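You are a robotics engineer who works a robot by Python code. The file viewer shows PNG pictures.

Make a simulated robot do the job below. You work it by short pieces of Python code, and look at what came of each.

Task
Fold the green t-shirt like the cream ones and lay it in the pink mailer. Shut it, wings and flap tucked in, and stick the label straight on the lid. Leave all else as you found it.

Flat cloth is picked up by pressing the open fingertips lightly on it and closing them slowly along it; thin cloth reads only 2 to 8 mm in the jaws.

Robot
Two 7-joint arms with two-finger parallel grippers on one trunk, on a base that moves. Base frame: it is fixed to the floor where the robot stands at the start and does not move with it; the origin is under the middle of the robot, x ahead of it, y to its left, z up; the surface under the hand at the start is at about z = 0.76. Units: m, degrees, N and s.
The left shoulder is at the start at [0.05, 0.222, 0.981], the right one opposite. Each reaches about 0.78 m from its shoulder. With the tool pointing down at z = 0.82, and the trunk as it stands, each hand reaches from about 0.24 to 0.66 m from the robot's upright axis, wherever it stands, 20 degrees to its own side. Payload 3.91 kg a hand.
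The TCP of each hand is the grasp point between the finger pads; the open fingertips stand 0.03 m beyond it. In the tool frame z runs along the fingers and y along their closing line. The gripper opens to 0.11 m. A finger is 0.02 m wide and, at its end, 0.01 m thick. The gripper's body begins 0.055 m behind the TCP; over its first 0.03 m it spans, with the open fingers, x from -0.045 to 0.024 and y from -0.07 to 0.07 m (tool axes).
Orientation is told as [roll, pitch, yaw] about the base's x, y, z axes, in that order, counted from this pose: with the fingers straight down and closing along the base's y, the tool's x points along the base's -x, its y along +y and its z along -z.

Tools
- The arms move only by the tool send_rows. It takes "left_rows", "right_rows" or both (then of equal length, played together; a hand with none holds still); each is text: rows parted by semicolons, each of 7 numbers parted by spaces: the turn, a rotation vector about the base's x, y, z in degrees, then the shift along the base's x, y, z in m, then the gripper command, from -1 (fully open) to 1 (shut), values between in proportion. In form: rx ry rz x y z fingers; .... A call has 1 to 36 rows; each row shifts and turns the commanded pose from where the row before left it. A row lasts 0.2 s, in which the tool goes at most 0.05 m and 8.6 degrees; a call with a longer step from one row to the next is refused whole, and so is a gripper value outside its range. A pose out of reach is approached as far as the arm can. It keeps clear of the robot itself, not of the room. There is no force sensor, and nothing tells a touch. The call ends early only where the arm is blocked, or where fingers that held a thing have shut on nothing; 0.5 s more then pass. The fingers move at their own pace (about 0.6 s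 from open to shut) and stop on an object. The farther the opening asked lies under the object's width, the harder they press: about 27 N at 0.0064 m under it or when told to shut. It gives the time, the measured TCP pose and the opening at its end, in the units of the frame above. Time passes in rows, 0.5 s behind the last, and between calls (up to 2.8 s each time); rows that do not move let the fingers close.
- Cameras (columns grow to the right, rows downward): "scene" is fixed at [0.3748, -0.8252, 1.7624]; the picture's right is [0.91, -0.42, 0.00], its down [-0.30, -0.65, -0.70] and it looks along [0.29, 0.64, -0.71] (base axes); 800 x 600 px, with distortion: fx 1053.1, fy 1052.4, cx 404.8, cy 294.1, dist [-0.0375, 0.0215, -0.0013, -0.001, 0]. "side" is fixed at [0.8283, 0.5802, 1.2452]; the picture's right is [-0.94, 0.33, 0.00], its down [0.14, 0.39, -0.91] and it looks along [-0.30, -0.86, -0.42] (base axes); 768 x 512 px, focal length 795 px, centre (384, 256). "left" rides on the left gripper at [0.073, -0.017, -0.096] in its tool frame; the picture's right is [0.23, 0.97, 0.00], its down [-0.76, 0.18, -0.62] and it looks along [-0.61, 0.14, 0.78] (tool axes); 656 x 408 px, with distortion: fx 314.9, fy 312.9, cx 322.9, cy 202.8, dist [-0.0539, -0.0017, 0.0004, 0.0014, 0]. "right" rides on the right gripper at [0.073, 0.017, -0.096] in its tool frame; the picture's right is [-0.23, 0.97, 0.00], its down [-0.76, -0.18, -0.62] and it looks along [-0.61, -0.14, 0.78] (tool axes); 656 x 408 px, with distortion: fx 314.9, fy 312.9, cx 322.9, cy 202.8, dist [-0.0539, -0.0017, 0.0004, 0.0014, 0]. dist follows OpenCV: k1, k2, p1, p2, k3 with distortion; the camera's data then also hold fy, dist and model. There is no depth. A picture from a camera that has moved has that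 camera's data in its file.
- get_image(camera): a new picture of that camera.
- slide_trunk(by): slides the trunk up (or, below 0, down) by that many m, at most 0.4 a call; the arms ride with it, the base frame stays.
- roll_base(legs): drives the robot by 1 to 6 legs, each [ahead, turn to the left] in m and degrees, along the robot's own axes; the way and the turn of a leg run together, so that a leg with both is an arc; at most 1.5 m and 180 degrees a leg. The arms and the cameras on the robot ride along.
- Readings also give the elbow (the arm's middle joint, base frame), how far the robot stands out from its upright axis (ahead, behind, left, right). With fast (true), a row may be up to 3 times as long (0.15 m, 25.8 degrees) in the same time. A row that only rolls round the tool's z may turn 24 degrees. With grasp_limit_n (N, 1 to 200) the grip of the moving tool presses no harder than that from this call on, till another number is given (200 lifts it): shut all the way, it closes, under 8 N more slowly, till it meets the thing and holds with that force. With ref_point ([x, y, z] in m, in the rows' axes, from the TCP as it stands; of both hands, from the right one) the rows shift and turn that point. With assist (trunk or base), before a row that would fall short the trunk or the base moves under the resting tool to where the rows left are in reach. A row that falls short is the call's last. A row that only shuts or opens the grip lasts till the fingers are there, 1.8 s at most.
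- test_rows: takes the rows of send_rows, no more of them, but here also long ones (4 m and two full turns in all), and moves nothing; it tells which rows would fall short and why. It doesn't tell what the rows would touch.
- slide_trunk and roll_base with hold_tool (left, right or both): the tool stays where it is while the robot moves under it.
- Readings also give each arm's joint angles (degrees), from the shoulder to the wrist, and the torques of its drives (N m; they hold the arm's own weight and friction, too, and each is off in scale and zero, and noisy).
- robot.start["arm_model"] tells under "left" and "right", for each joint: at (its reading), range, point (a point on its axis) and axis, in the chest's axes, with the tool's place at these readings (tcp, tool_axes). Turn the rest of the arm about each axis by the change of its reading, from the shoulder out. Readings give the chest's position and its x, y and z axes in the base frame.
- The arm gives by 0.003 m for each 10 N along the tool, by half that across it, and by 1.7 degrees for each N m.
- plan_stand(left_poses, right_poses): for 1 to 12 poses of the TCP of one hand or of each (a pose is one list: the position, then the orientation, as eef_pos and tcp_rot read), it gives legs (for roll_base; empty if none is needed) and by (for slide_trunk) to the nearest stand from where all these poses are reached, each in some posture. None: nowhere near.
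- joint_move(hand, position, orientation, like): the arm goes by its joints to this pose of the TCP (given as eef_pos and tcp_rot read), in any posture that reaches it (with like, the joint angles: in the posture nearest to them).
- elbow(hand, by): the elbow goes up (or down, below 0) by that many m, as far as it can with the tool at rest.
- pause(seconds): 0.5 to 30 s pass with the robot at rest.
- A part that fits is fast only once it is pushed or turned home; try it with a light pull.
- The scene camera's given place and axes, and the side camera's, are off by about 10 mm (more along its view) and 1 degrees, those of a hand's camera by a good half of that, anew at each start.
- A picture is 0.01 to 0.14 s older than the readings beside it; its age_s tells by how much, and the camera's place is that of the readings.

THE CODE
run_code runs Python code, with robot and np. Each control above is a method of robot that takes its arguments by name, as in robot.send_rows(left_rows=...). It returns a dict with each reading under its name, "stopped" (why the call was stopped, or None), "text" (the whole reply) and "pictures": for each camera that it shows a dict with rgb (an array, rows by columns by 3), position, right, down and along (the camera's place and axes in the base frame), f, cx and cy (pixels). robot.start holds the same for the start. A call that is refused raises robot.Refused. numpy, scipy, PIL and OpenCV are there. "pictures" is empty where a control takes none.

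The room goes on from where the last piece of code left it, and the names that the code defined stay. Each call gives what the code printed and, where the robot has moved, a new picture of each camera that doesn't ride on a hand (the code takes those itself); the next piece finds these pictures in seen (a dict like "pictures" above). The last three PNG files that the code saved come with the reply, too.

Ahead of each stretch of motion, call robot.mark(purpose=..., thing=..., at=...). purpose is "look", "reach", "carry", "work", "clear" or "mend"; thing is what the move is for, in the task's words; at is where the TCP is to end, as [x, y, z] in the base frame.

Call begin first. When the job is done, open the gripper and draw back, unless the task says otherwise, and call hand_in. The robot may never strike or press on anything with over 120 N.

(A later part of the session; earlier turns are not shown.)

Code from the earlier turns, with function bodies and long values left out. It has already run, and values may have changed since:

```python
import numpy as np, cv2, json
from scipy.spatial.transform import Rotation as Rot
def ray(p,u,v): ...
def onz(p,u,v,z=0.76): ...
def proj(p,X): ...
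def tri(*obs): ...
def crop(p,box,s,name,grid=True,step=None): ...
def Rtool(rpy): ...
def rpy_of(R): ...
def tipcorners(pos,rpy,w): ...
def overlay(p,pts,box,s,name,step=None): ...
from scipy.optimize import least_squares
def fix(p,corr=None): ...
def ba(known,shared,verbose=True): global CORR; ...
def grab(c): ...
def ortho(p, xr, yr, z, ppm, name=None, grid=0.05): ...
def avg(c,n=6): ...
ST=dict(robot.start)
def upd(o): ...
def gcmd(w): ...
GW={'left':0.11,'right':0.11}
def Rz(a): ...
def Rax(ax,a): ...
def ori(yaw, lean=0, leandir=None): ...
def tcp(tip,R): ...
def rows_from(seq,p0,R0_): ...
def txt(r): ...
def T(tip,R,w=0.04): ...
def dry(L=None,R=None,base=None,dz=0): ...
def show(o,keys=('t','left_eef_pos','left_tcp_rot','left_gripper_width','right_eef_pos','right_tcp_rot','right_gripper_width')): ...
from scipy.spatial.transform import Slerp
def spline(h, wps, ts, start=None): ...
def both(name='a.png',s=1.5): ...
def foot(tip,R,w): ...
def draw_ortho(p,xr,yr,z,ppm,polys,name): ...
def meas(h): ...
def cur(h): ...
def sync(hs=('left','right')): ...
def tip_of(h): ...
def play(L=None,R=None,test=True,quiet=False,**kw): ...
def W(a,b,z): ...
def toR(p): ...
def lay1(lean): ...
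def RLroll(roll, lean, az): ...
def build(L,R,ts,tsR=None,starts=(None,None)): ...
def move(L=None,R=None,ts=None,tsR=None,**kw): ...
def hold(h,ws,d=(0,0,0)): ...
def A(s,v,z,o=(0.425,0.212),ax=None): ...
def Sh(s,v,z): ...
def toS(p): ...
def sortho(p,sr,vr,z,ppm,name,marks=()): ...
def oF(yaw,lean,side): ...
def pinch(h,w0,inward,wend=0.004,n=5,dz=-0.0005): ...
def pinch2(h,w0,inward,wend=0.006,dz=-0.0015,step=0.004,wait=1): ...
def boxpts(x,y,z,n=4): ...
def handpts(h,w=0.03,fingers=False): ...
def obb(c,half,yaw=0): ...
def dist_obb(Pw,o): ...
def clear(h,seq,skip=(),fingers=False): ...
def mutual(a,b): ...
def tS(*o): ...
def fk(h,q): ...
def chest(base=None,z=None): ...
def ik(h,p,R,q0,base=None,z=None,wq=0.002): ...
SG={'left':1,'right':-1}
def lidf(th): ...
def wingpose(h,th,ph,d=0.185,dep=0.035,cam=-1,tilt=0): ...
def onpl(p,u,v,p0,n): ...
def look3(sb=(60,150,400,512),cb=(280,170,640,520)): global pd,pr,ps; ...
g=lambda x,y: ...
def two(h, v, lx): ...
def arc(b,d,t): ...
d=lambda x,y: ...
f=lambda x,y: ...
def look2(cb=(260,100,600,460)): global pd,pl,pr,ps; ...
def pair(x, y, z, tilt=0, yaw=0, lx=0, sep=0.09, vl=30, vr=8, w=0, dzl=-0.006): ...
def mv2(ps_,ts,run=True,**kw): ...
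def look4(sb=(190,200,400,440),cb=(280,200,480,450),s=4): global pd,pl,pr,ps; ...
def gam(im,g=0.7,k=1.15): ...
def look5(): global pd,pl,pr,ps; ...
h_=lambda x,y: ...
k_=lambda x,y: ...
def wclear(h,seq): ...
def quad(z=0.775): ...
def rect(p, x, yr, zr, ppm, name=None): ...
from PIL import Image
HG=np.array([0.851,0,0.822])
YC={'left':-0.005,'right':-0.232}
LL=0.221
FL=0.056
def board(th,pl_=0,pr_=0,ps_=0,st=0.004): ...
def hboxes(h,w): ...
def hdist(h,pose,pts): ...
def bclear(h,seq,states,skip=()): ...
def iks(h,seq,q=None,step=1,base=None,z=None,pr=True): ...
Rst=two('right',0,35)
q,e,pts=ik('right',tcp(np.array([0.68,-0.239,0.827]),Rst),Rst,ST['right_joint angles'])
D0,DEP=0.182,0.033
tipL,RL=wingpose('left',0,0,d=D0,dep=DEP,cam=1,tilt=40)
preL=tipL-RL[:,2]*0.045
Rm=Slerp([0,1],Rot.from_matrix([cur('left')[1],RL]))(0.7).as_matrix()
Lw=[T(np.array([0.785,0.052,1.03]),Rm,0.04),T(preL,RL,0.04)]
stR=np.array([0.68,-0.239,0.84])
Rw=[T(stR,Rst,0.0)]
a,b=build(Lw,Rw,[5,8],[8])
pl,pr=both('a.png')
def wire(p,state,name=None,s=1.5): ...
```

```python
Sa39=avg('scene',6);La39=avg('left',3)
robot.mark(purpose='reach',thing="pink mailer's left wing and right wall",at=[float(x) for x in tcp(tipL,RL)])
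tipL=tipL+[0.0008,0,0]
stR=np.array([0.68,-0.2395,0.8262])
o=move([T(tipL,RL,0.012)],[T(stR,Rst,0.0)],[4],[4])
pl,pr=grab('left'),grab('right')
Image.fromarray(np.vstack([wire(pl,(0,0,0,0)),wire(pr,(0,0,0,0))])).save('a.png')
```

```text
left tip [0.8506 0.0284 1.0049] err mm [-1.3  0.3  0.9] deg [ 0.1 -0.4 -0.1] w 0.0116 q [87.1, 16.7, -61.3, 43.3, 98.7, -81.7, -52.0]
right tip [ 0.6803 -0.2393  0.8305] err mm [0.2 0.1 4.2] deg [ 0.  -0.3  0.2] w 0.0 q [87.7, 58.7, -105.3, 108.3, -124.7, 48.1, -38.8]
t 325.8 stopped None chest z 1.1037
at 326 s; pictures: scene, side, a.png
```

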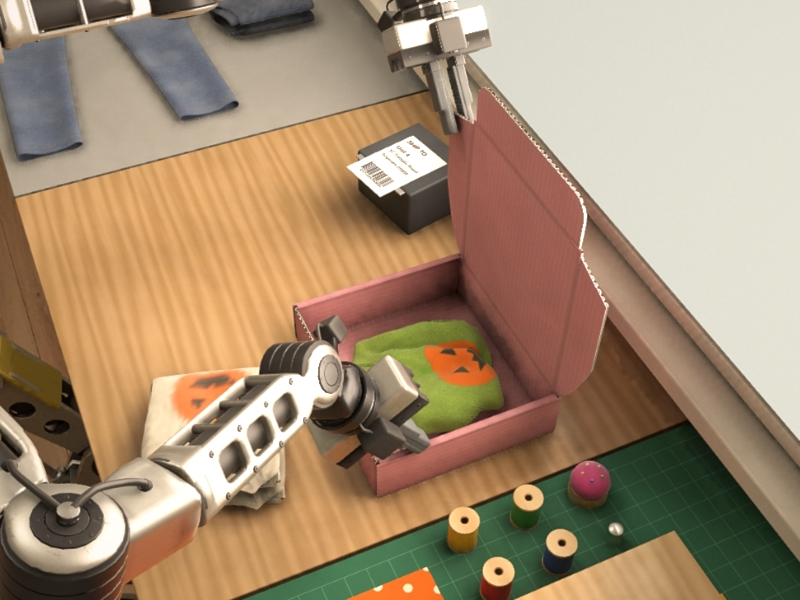

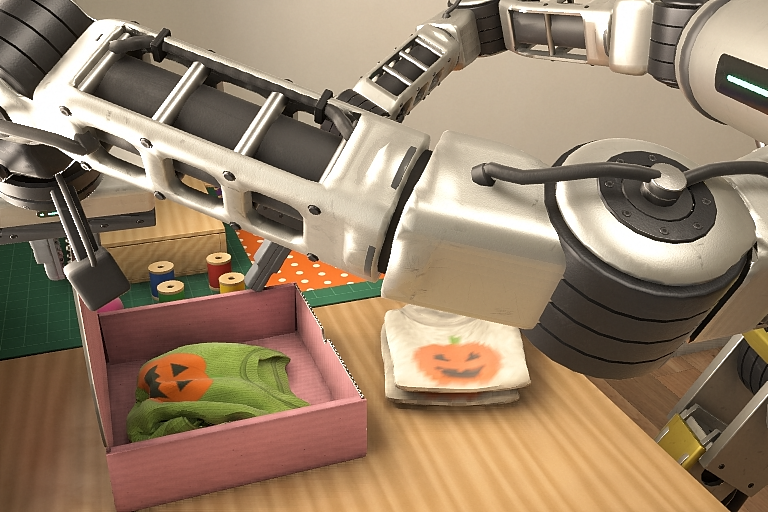

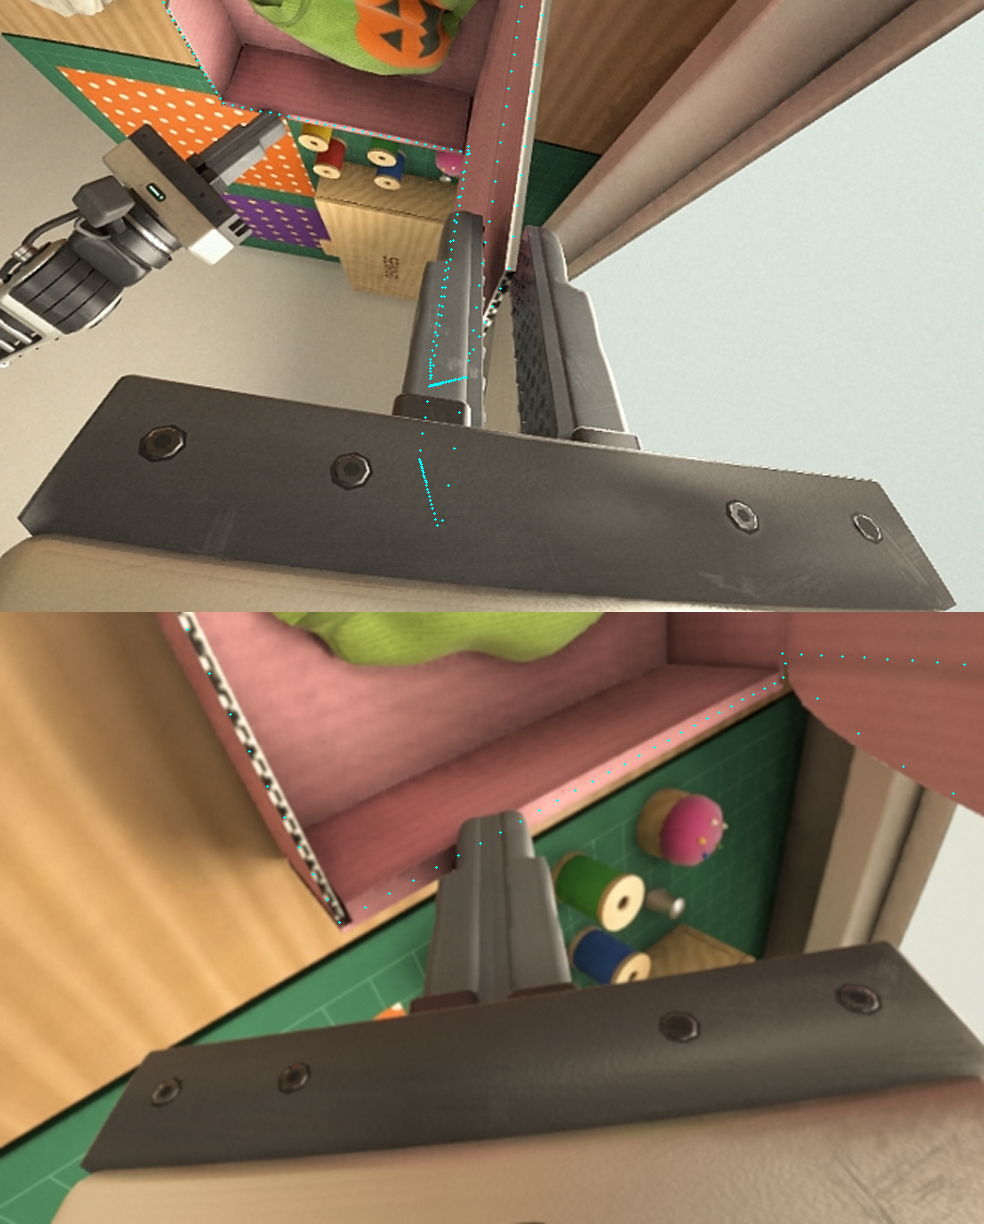

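```python
print(tip_of('left'),tip_of('right'),ST['t'],GW,cur('right')[0])
TH=36
def ease(n): 
    t=np.arange(1,n+1)/n;return 0.15*t+0.85*(3*t*t-2*t**3)
e=ease(10)
seqL=[T(*wingpose('left',TH*k,0,d=D0,dep=DEP,cam=1,tilt=40*(1-k)),0.012) for k in e];stt=[(TH*k,0,0,0) for k in e]
seqR=[(cur('right')[0]+[0,0,0.0018],Rst,0.0)]*10
bclear('left',seqL,stt,skip=(('wleft','tip'),('wleft','fin')));bclear('right',seqR,stt);mutual(seqL,seqR);iks('left',seqL,step=3);dry(seqL,seqR)
```

```text
[0.8506 0.0284 1.0049] [ 0.6803 -0.2393  0.8305] 325.8 {'left': np.float64(0.012), 'right': np.float64(0.0)} [ 0.6628 -0.2395  0.8508]
left {'lid': (0.0228, 'fin+', 9), 'wleft': (0.0534, 'body', 9), 'wright': (0.2223, 'lump', 9), 'flap': (0.001, 'lump', 9)}
right {'lid': (0.0628, 'body', 9), 'wleft': (0.1665, 'cam', 9), 'wright': (0.0629, 'body', 9), 'flap': (0.0625, 'body', 9)}
hands apart 0.144 9
0 [ 87.  17. -62.  45.  98. -81. -51.] 0.0 elbow [0.61 0.32 1.1 ]
3 [ 89.  23. -70.  71.  85. -80. -33.] 0.0 elbow [0.61 0.35 1.1 ]
6 [ 93.  21. -80.  91.  67. -87. -11.] 0.0 elbow [0.61 0.34 1.12]
9 [ 94.  17. -87.  96.  58. -95.   0.] 0.0 elbow [0.61 0.32 1.13]
every row is in reach
at 326 s; pictures: scene, side
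```

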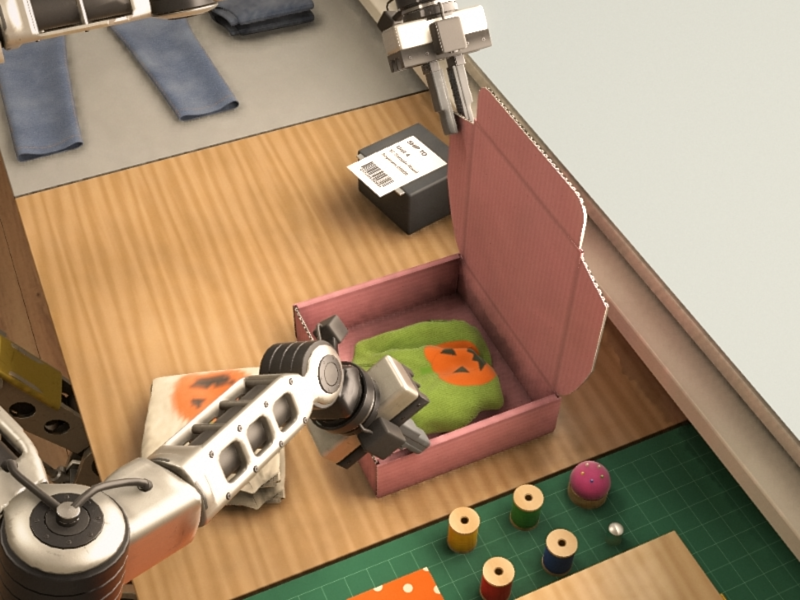

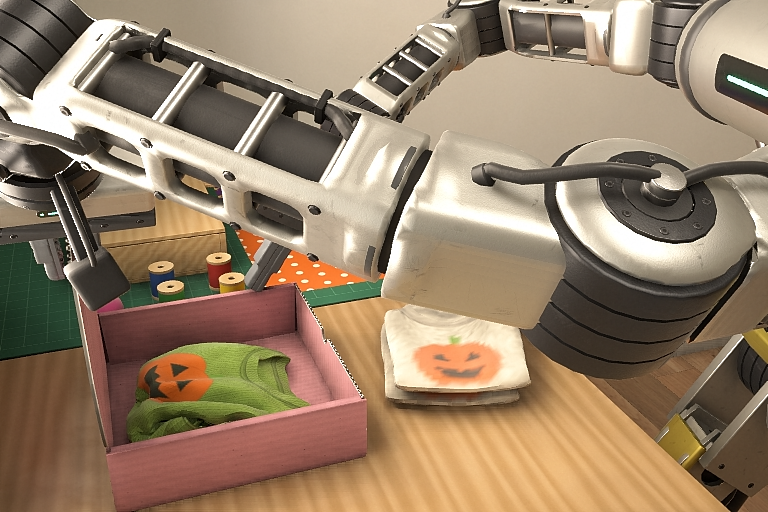

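```python
D1,DEP1,TL1=0.184,0.036,2
seqL=[T(*wingpose('left',TH*k,0,d=D0+(D1-D0)*k,dep=DEP+(DEP1-DEP)*k,cam=1,tilt=40+(TL1-40)*k),0.012) for k in e]
bclear('left',seqL,stt,skip=(('wleft','tip'),('wleft','fin')))
robot.mark(purpose='work',thing="pink mailer's lid",at=[float(x) for x in seqL[-1][0]])
o=play(seqL,seqR)
pl,pr,ps,pd=avg('left',2),avg('right',2),avg('scene',3),avg('side',3)
s_=(TH,0,0,0)
Image.fromarray(np.vstack([wire(pl,s_),wire(pr,s_)])).save('a.png');Image.fromarray(wire(ps,s_,s=3)[300:1600,700:1950]).save('b.png')
```

```text
left {'lid': (0.0258, 'tip+', 3), 'wleft': (0.0571, 'body', 9), 'wright': (0.2292, 'lump', 9), 'flap': (0.006, 'lump', 9)}
left tip [0.7418 0.0323 0.9725] err mm [-1.2  1.5  1.5] deg [-0.4 -0.5 -0. ] w 0.0117 q [96.8, 19.4, -89.2, 99.9, 60.3, -91.6, 2.3]
right tip [ 0.6806 -0.239   0.8307] err mm [0.5 0.4 2.6] deg [ 0.  -0.2  0.2] w 0.0 q [89.5, 58.4, -107.3, 108.4, -124.2, 47.6, -38.3]
t 328.1 stopped None chest z 1.1028
at 328 s; pictures: scene, side, a.png, b.png
```

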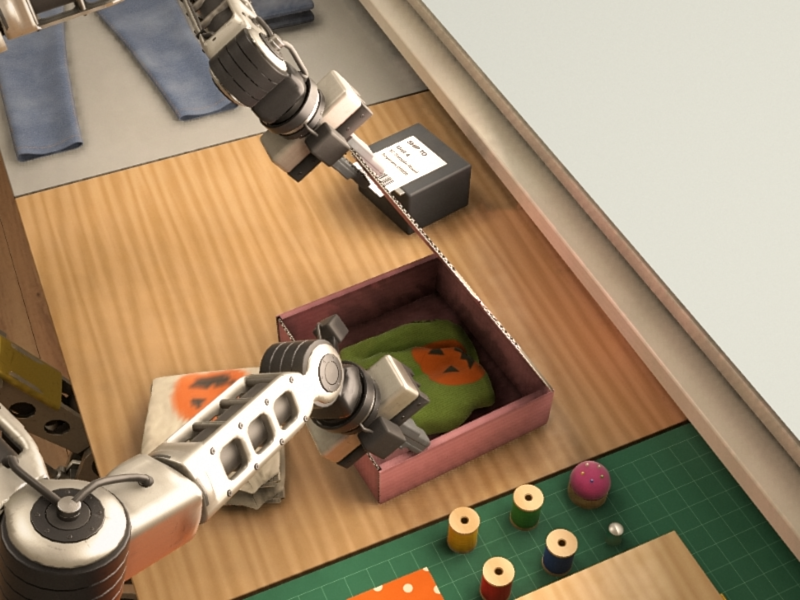

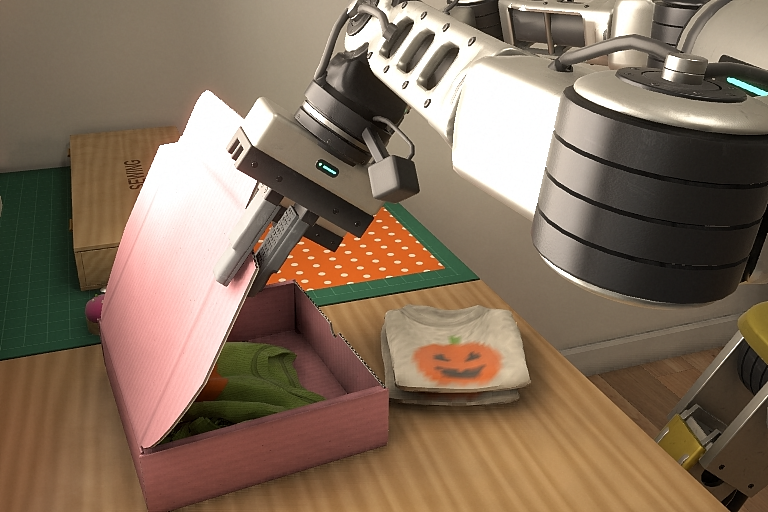

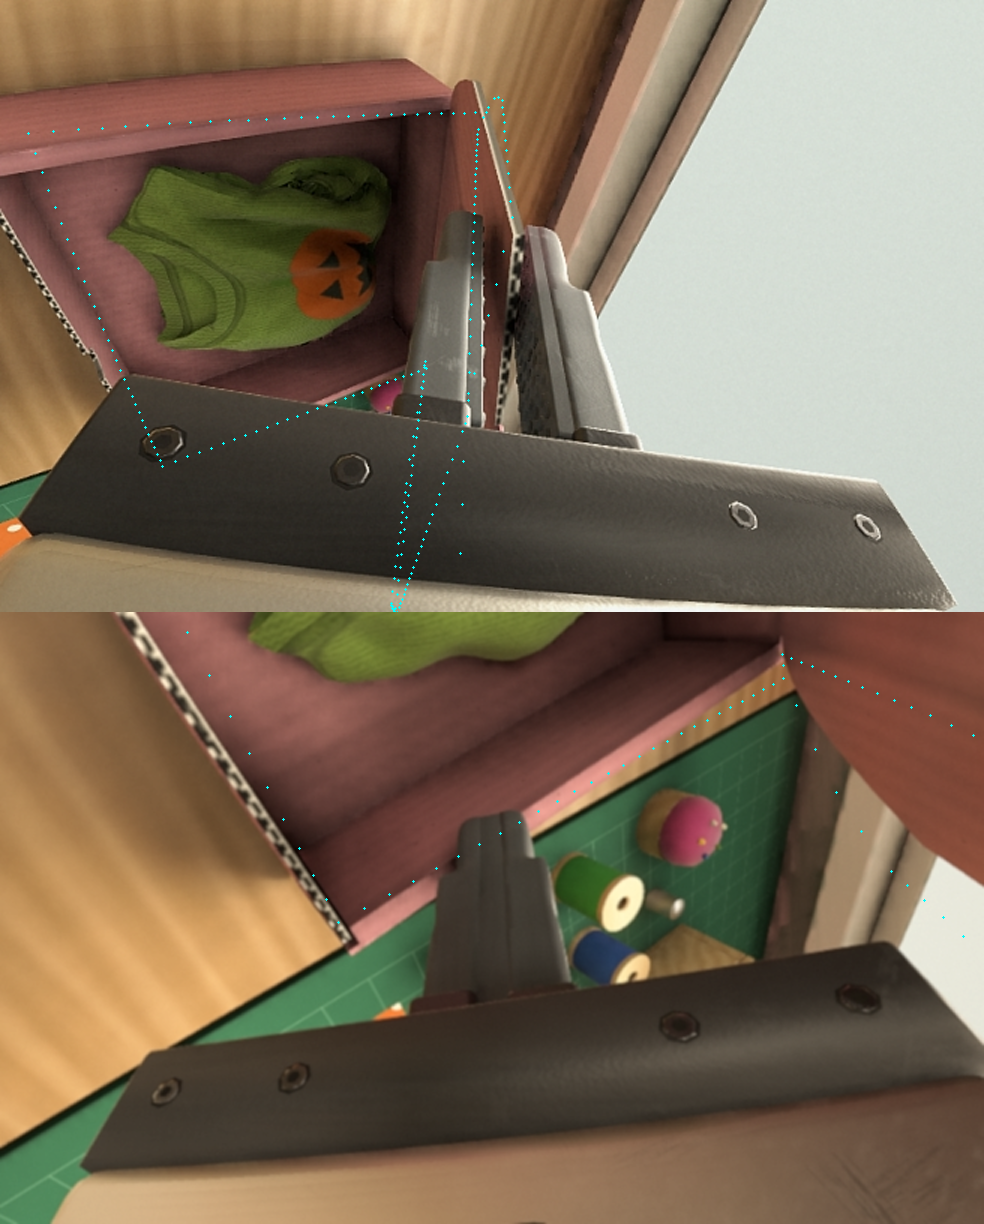

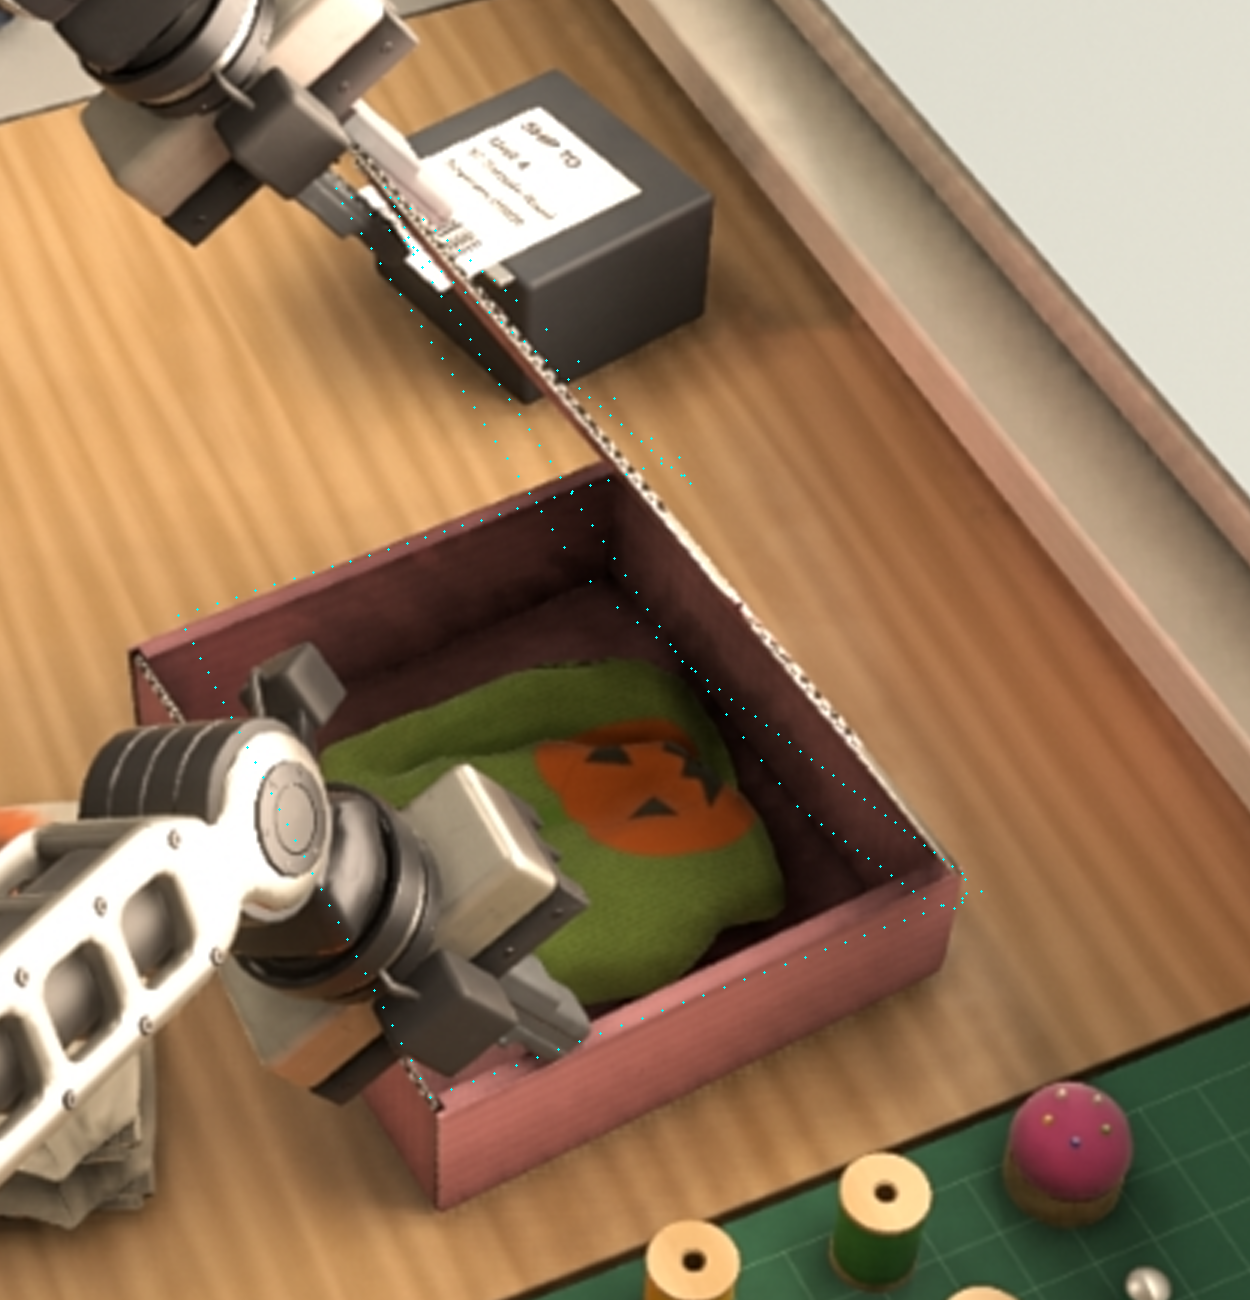

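```python
La40,Ra40,Sa40,Da40=pl,pr,ps,pd
C0=np.array([0.74,-0.1165,0]);BP=np.array([0,0,0.])
def bw(X,bp=None):
    bp=BP if bp is None else bp;return (np.array(X)-C0)@Rz(bp[2]).T+C0+[bp[0],bp[1],0]
def bR(R,bp=None):
    bp=BP if bp is None else bp;return Rz(bp[2])@R
crop(pd,(80,70,400,512),3,'a.png');crop(pl,(0,20,420,300),3,'b.png');crop(pr,(60,0,656,260),2,'c.png')
```

```text
at 328 s; pictures: a.png, b.png, c.png
```

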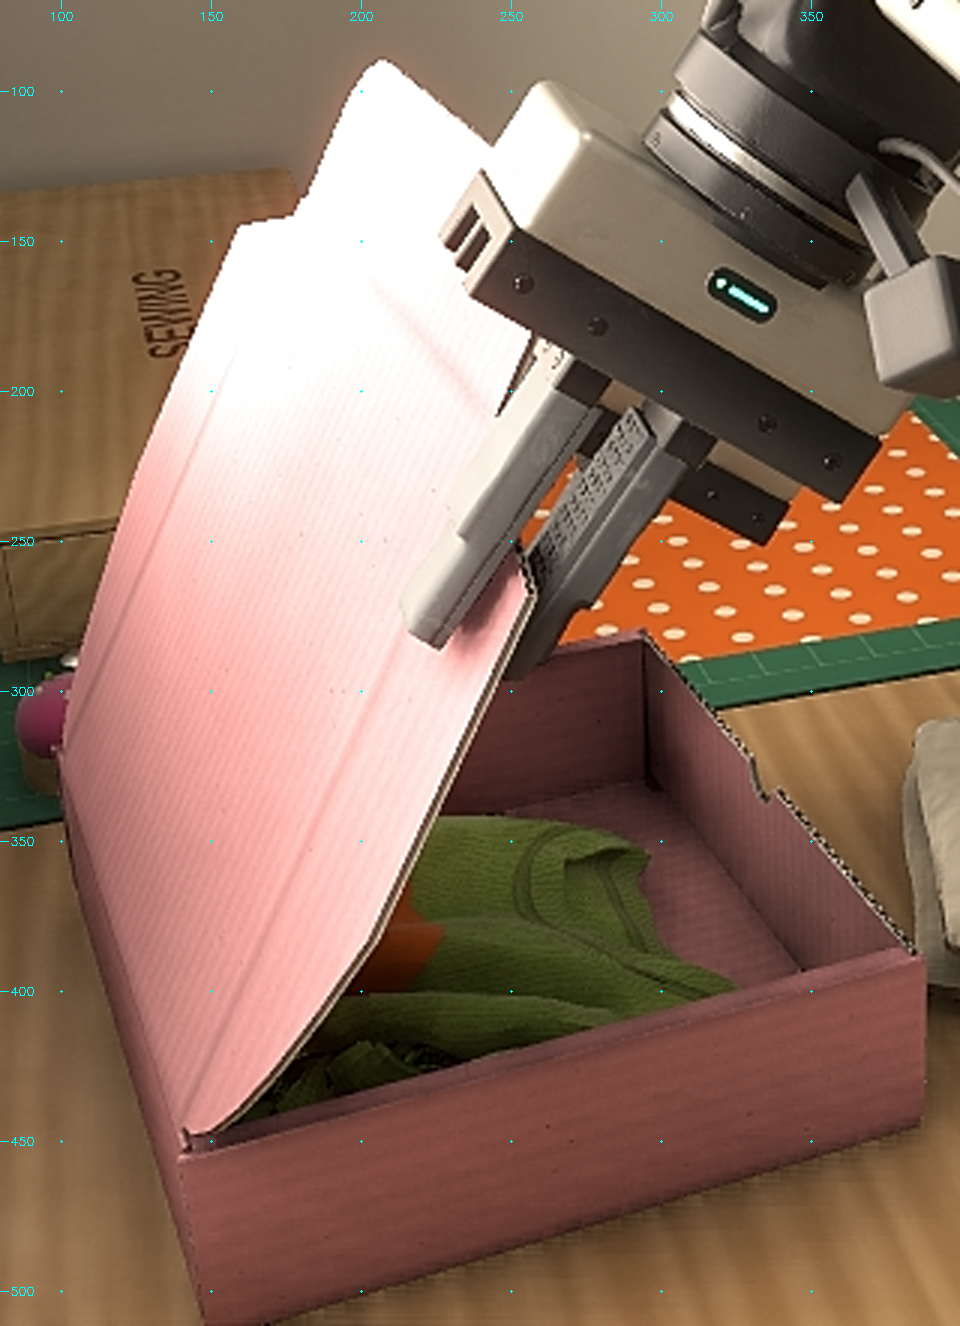

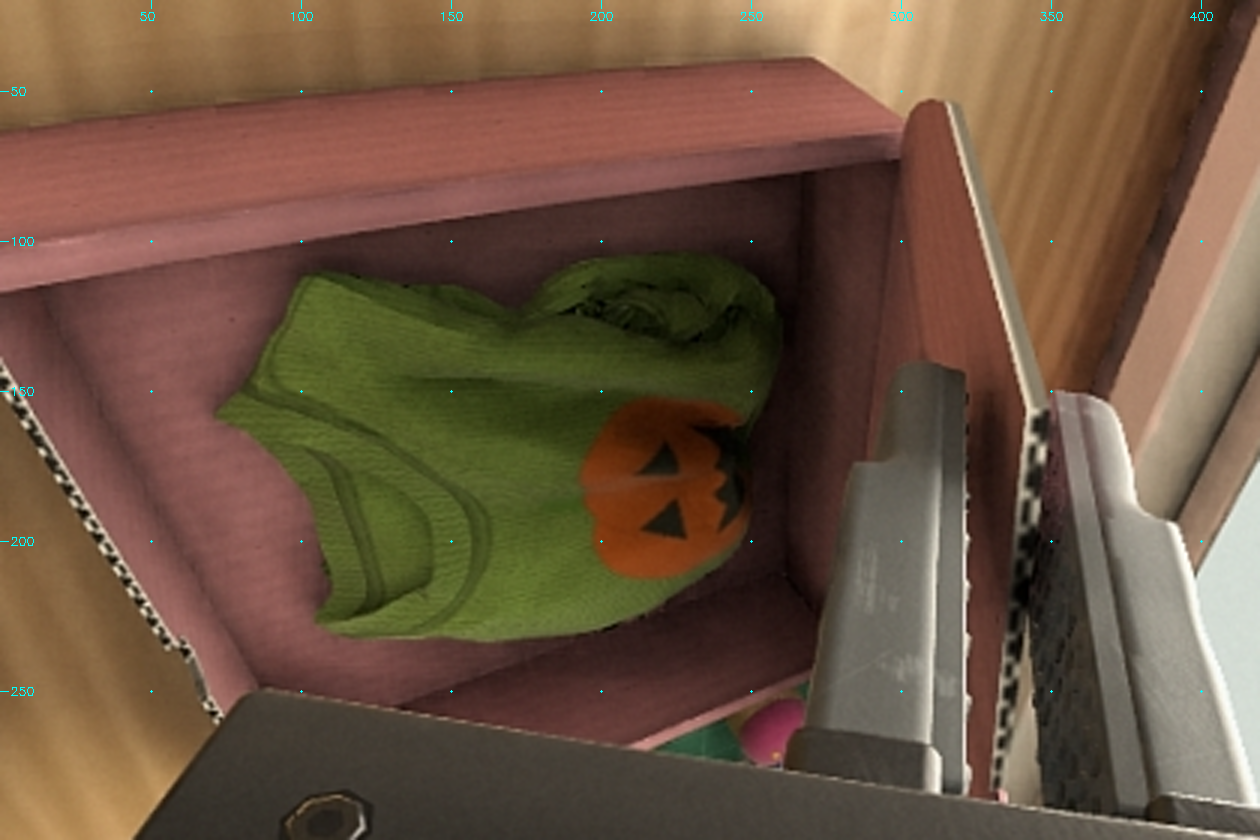

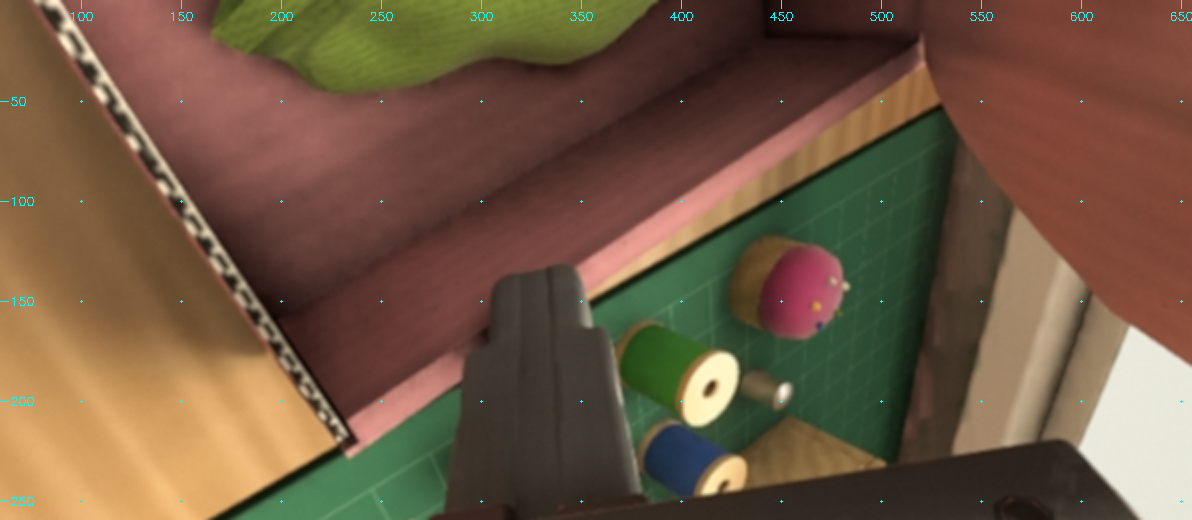

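```python
BX=dict(x0=0.627,x1=0.853,y0=-0.243,y1=0.010,zt=0.8235,zb=0.7605)
def feat(name,st,bp):
    th,a_,b_,ps_=st;u,n=lidf(th);Y=np.array([0,1.,0])
    if name[0] in 'FB' and name[1] in 'LR':
        X=np.array([BX['x0'] if name[0]=='F' else BX['x1'],BX['y1'] if name[1]=='L' else BX['y0'],BX['zt'] if name[2]=='t' else BX['zb']])
    elif name[:2] in('wl','wr'):
        h='left' if name[1]=='l' else 'right';f=np.radians(a_ if h=='left' else b_);w=np.cos(f)*SG[h]*Y+np.sin(f)*n
        d,e_={'c':(0.195,0.054),'k':(0.098,0.054),'r':(0.216,0.0)}[name[2]];X=HG+YC[h]*Y+d*u+e_*w
    elif name[:2]=='fc': X=HG+LL*u+Y*(-0.009 if name[2]=='l' else -0.227)
    elif name[:2]=='ft':
        f=np.radians(ps_);v=np.cos(f)*u+np.sin(f)*n;X=HG+LL*u+FL*v+Y*{'l':-0.027,'r':-0.209}[name[2]]
    return bw(X,bp)
def fitbox(obs,st0,bp0=None,free=(1,1,1,1)):
    bp0=BP if bp0 is None else bp0;x0=np.array([bp0[0]*1000,bp0[1]*1000,bp0[2],*st0],float)
    def one(x):
        out=[]
        for p,nm,u_,v_ in obs:
            X=feat(nm,x[3:],[x[0]/1000,x[1]/1000,x[2]]);dist=(X-p['position'])@p['along'];out.append((proj(p,X[None])[0]-[u_,v_])*dist/p['f']*1000)
        return np.array(out)
    o_=least_squares(lambda x:np.concatenate([one(x).ravel(),(x-x0)*np.array([0.01]*3+[0.01 if f else 50 for f in free])]),x0,loss='soft_l1',f_scale=1.5)
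    for (p,nm,_,_),r in zip(obs,one(o_.x)): print(nm,np.round(r,1),end='; ')
    x=o_.x;print('\nBP',np.round(x[:3],2),'state',np.round(x[3:],1));return np.array([x[0]/1000,x[1]/1000,x[2]]),tuple(x[3:])
sc=lambda X,Y,ox=700,oy=300,s=3:((X+ox+.5)/s-.5,(Y+oy+.5)/s-.5)
obs=[(ps,'FLt',*sc(132,652)),(ps,'FRt',*sc(440,1108)),(ps,'BRt',*sc(962,878)),(ps,'FRb',*sc(440,1210)),(ps,'BRb',*sc(940,972)),
(pd,'FLt',388,389),(pd,'FLb',386.7,443.7),(pd,'BLt',139.7,455.7),(pd,'FRt',294.7,280.3),(pd,'wrc',159.7,145),(pd,'wrr',178,141.3),(pd,'wlc',256.3,268.7),(pd,'fcl',245.3,208.7),
(pl,'BLb',271.3,39),(pl,'wlc',345.7,157),(pr,'FRt',233.2,228.7),(pr,'BRt',522,32)]
BP,S=fitbox(obs,(30,10,0,0),free=(1,1,1,0))
def wire(p,state,name=None,s=1.5,bp=None):
    im=cv2.resize(p['rgb'],None,fx=s,fy=s,interpolation=cv2.INTER_CUBIC);th,a_,b_,ps_=state;u,n=lidf(th);Y=np.array([0,1.,0])
    od=[0.002,0.018,0.038,0.058,0.078,0.098,0.195,0.215];ow=[0.004,0.018,0.031,0.042,0.049,0.054,0.054,0.0];C=[]
    C.append([HG+Y*YC['left'],HG+Y*YC['left']+u*LL,HG+Y*YC['right']+u*LL,HG+Y*YC['right']])
    for h,ph in(('left',a_),('right',b_)):
        f=np.radians(ph);w=np.cos(f)*SG[h]*Y+np.sin(f)*n;C.append([HG+YC[h]*Y+d*u+e*w for d,e in zip(od,ow)])
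    f=np.radians(ps_);v=np.cos(f)*u+np.sin(f)*n
    C.append([HG+LL*u+s_*v+y*Y for s_,y in((0,-0.009),(0.038,-0.009),(0.051,-0.014),(0.056,-0.027),(0.056,-0.209),(0.051,-0.222),(0.038,-0.227),(0,-0.227))])
    C.append([np.array([BX[a],BX[b],BX['zt']]) for a,b in(('x1','y1'),('x0','y1'),('x0','y0'),('x1','y0'))])
    for c in C:
        for A,B in zip(c[:-1],c[1:]):
            m=max(2,int(np.linalg.norm(B-A)/0.008));X=bw(A+np.linspace(0,1,m)[:,None]*(B-A),bp);r_=X-p['position']
            ok=(r_@p['along']>0.02)&(np.hypot(r_@p['right'],r_@p['down'])<1.5*(r_@p['along']))
            for uv in proj(p,X)[ok]: cv2.circle(im,(int(round((uv[0]+.5)*s-.5)),int(round((uv[1]+.5)*s-.5))),1,(0,255,255),-1)
    if name: Image.fromarray(im).save(name)
    return im
def wires(s_,sb=(80,70,420,512),cb=(230,100,600,520)):
    Image.fromarray(np.vstack([wire(pl,s_),wire(pr,s_)])).save('a.png')
    Image.fromarray(wire(pd,s_,s=2.5)[int(sb[1]*2.5):int(sb[3]*2.5),int(sb[0]*2.5):int(sb[2]*2.5)]).save('b.png')
    Image.fromarray(wire(ps,s_,s=2.5)[int(cb[1]*2.5):int(cb[3]*2.5),int(cb[0]*2.5):int(cb[2]*2.5)]).save('c.png')
wires(S)
```

```text
FLt [-0.3 -1.9]; FRt [-0.7  2.4]; BRt [ 0.2 -3.5]; FRb [-0.8  0.2]; BRb [ 1.  -1.7]; FLt [-0.7 -0.5]; FLb [-0.1 -0.6]; BLt [-0.5 -0.7]; FRt [ 0.3 -2.2]; wrc [ 0.3 -1. ]; wrr [ 1.7 -1.3]; wlc [-0.1 -1.4]; fcl [-0.6 -0.3]; BLb [0.  0.4]; wlc [-0.4  1.7]; FRt [-0.3 -2.9]; BRt [ 1.2 -3.4]; 
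BP [-12.3    1.13   5.14] state [28.6  3.  -1.3  0. ]
at 328 s; pictures: a.png, b.png, c.png
```

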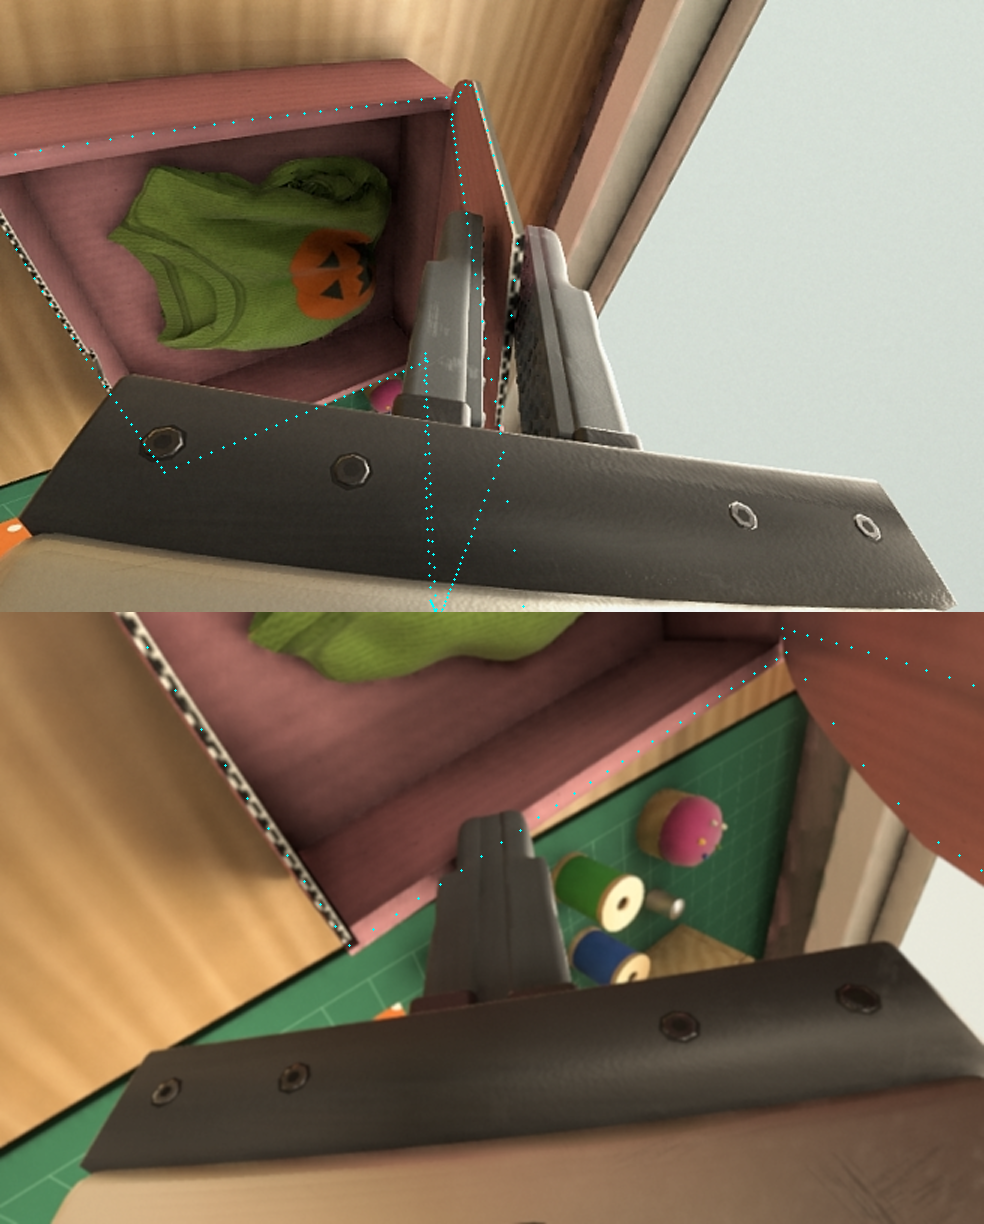

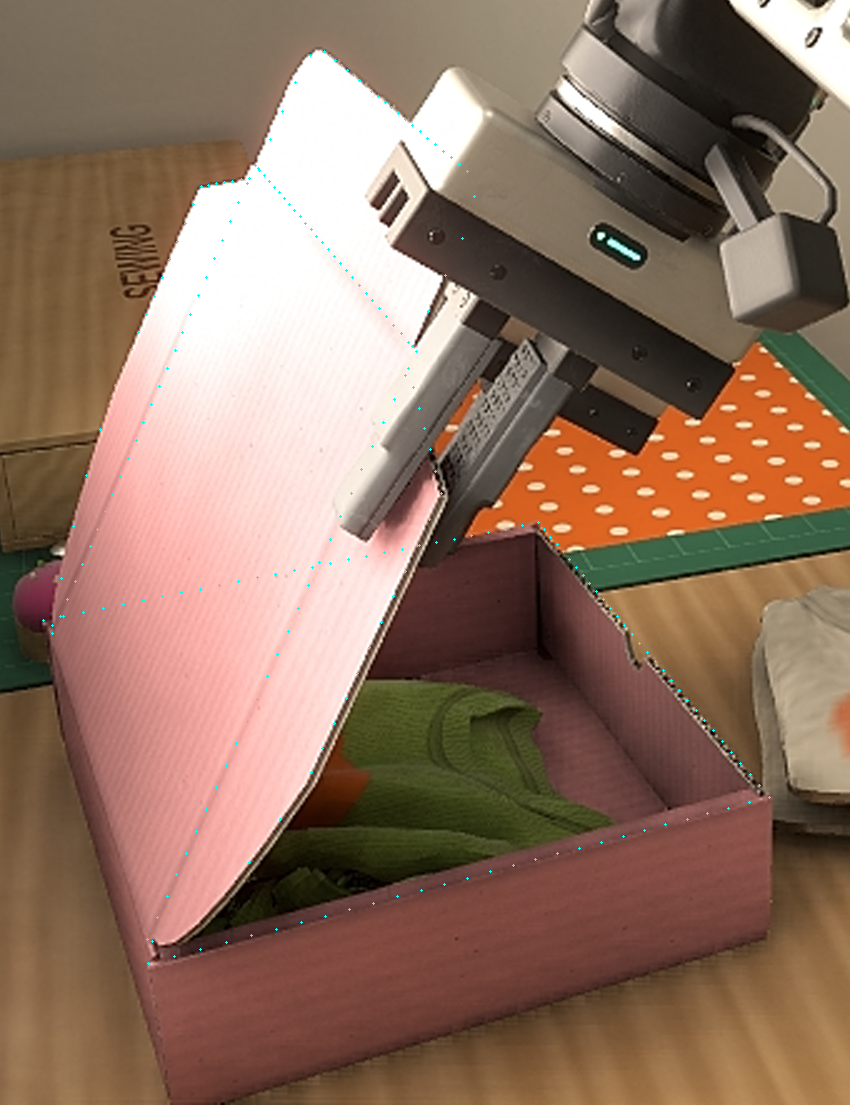

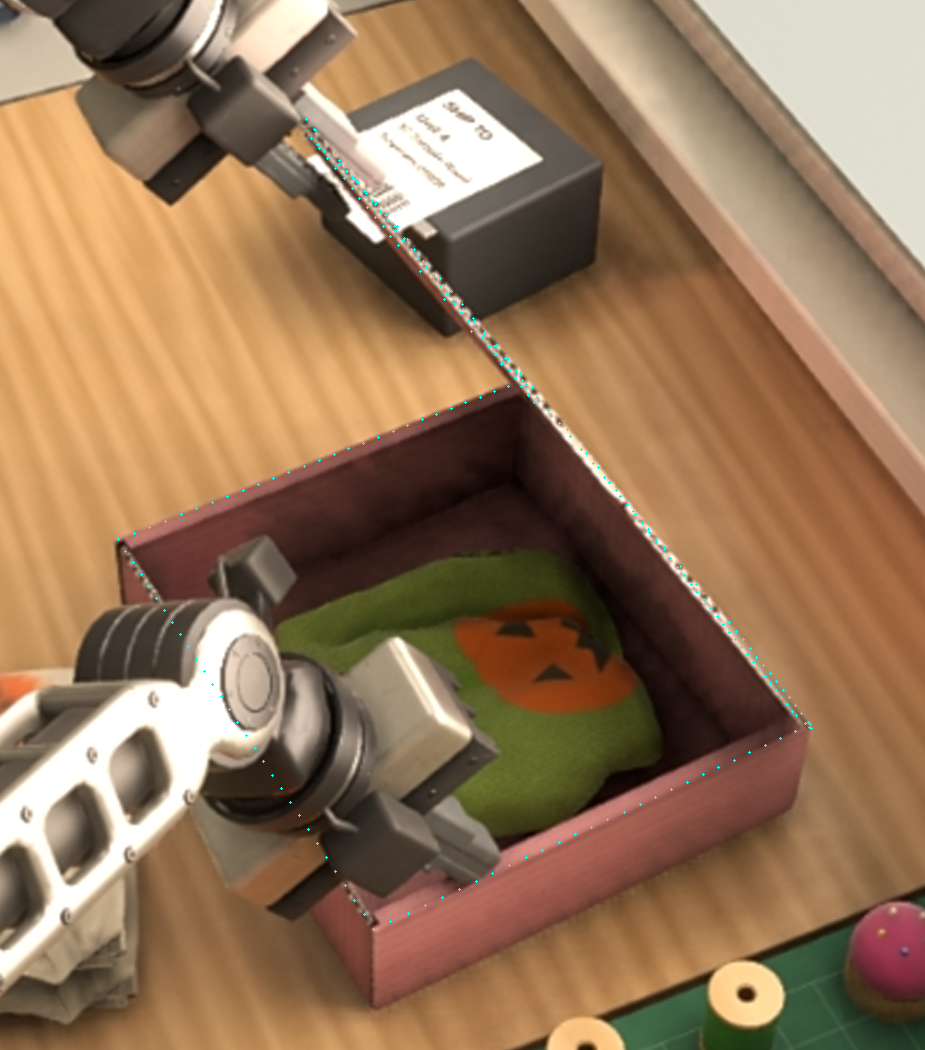

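```python
BX['y0']=-0.2445
_board0=board if 'board0' not in globals() else board0
board0=_board0
def board(*st,bp=None): return {k:bw(P,bp) for k,P in board0(*st).items()}
def WP(h,th,ph,d=0.184,dep=0.036,tilt=0,bp=None,dn=0):
    tip,R=wingpose(h,th,ph,d=d,dep=dep,cam=1 if h=='left' else -1,tilt=tilt);return bw(tip+dn*lidf(th)[1],bp),bR(R,bp)
def lidc(X,th,bp=None):
    bp=BP if bp is None else bp;X0=(np.array(X)-C0-[bp[0],bp[1],0])@Rz(bp[2])+C0-HG;u,n=lidf(th);return np.round([X0@u,X0[1],X0@n],4)
print(lidc(tip_of('left'),28.6),lidc(tip_of('right'),28.6))
TH=29
for d_,tl in((0.184,2),(0.181,4),(0.178,4),(0.178,6)):
    for h in('left','right'):
        sq=[T(*WP(h,TH,ph,d=d_,dep=0.035,tilt=tl if h=='left' else 0),0.003) for ph in range(0,101,10)]
        print(d_,tl,end=' ');bclear(h,sq,[(TH,ph,ph,0) for ph in range(0,101,10)],skip=(('w'+h,'tip'),('w'+h,'fin')))
for tl in(0,2,4,6):
    sq=[T(*WP('left',th,94,d=0.181,dep=0.035,tilt=tl,bp=np.zeros(3)),0.003) for th in (55,60,63,65)]
    print(tl,[clear('left',[s],skip=('lid','printer','label'),fingers=False) for s in sq[2:]])
```

```text
[0.1722 0.0293 0.0014] [ 0.0885 -0.2354  0.1442]
0.184 2 left {'lid': (0.0214, 'fin-', 10), 'wleft': (0.0569, 'body', 0), 'wright': (0.156, 'body', 10), 'flap': (0.0001, 'lump', 10)}
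0.184 2 right {'lid': (0.0207, 'fin-', 10), 'wleft': (0.1568, 'body', 10), 'wright': (0.0556, 'body', 0), 'flap': (-0.001, 'body', 10)}
0.181 4 left {'lid': (0.0221, 'fin-', 10), 'wleft': (0.0553, 'body', 0), 'wright': (0.1539, 'body', 10), 'flap': (-0.0003, 'lump', 10)}
0.181 4 right {'lid': (0.0207, 'fin-', 10), 'wleft': (0.1555, 'body', 10), 'wright': (0.0527, 'body', 10), 'flap': (-0.0011, 'body', 10)}
0.178 4 left {'lid': (0.0221, 'fin-', 10), 'wleft': (0.0525, 'body', 10), 'wright': (0.1526, 'body', 10), 'flap': (-0.0005, 'lump', 10)}
0.178 4 right {'lid': (0.0207, 'fin-', 10), 'wleft': (0.1542, 'body', 10), 'wright': (0.0497, 'body', 10), 'flap': (-0.0011, 'body', 10)}
0.178 6 left {'lid': (0.0227, 'tip-', 10), 'wleft': (0.0539, 'body', 0), 'wright': (0.1519, 'body', 10), 'flap': (-0.0003, 'lump', 10)}
0.178 6 right {'lid': (0.0207, 'fin-', 10), 'wleft': (0.1542, 'body', 10), 'wright': (0.0497, 'body', 10), 'flap': (-0.0011, 'body', 10)}
left {'table': (0.075, 0), 'box': (0.076, 0), 'stack': (0.038, 0)}
left {'table': (0.064, 0), 'box': (0.07, 0), 'stack': (0.027, 0)}
0 [None, None]
left {'table': (0.07, 0), 'box': (0.074, 0), 'stack': (0.033, 0)}
left {'table': (0.059, 0), 'box': (0.068, 0), 'stack': (0.022, 0)}
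2 [None, None]
left {'table': (0.065, 0), 'box': (0.072, 0), 'stack': (0.029, 0)}
left {'table': (0.054, 0), 'box': (0.066, 0), 'stack': (0.018, 0)}
4 [None, None]
left {'table': (0.061, 0), 'box': (0.069, 0), 'stack': (0.024, 0)}
left {'table': (0.05, 0), 'box': (0.063, 0), 'stack': (0.013, 0)}
6 [None, None]
at 328 s; pictures: none, as the robot has not moved
```

```python
GL=dict(d=0.181,dep=0.035,tilt=3);GR=dict(d=0.180,dep=0.035,tilt=2)
tl_,Rl_=WP('left',TH,0,**GL)
sl=spline('left',[T(tl_,Rl_,0.012)],[3]);sl+=[(sl[-1][0],Rl_,0.0)]
t1,Rr_=WP('right',TH,0,d=0.13,dep=0.012,tilt=2,dn=0.125);t2,_=WP('right',TH,0,d=0.218,dep=0.033,tilt=2,dn=0.06);t3,_=WP('right',TH,0,d=0.228,dep=0.036,tilt=2)
Rh=Slerp([0,1],Rot.from_matrix([Rst,Rr_]))(0.3).as_matrix()
_,sr=build(None,[T(t1,Rh,0.008),T(t2,Rr_,0.03),T(t3,Rr_,0.036)],[2,5,8]);print(len(sr))
bclear('right',sr,[(TH,0,0,0)]*len(sr));mutual([sl[-1]],sr);iks('right',sr,step=4);dry(sl,None);dry(None,sr)
```

```text
8
right {'lid': (0.0268, 'tip+', 6), 'wleft': (0.1688, 'cam', 1), 'wright': (0.0219, 'tip+', 6), 'flap': (0.0234, 'body', 3)}
hands apart 0.151 1
0 [  92.   60. -107.  108. -119.   49.  -42.] 0.0 elbow [ 0.32 -0.39  1.1 ]
4 [106.  58. -98.  96. -89.  67. -69.] 0.0 elbow [ 0.32 -0.39  1.15]
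7 [107.  48. -96.  81. -85.  71. -75.] 0.0 elbow [ 0.36 -0.36  1.16]
every row is in reach
every row is in reach
at 328 s; pictures: scene, side
```

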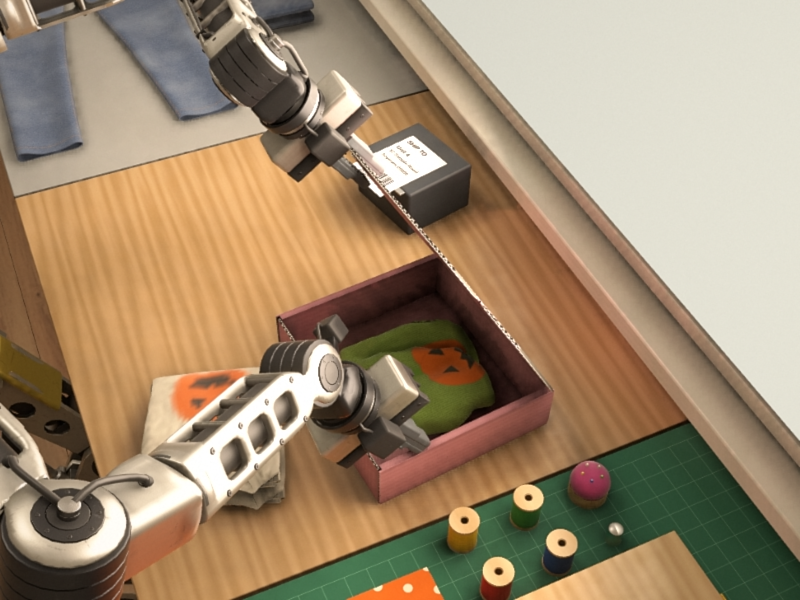

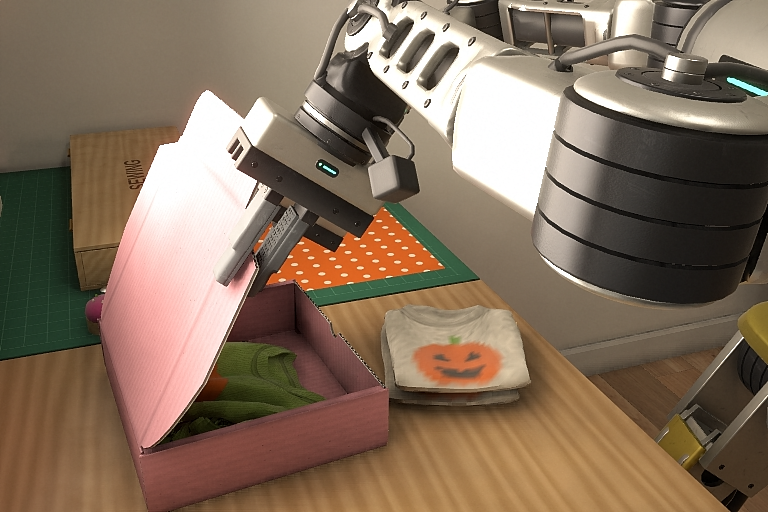

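```python
robot.mark(purpose='reach',thing="pink mailer's left wing",at=[float(x) for x in sl[-1][0]])
o=play(sl,None,grasp_limit_n=18)
if 0.001<o['left_gripper_width']<0.006 and not o['stopped']:
    robot.mark(purpose='reach',thing="pink mailer's right wing",at=[float(x) for x in T(*WP('right',TH,0,**GR))[0]])
    o=play(None,sr)
def snap(n=2):
    global pl,pr,ps,pd
    pl,pr,ps,pd=avg('left',n),avg('right',n),avg('scene',n+1),avg('side',n+1)
snap();wires((TH,0,0,0))
```

```text
left tip [0.736  0.0324 0.9803] err mm [-1.4  0.   0.2] deg [-0.5  0.7 -0. ] w 0.0026 q [96.9, 17.9, -85.2, 93.9, 68.5, -94.7, 1.7]
t 329.9 stopped None chest z 1.1027
right tip [ 0.7426 -0.2656  1.0219] err mm [0.9 0.6 0.6] deg [ 0.   0.1 -0. ] w 0.0371 q [108.2, 47.7, -96.7, 81.3, -84.5, 70.3, -74.8]
t 332.3 stopped None chest z 1.1024
at 332 s; pictures: scene, side, a.png, b.png, c.png
```

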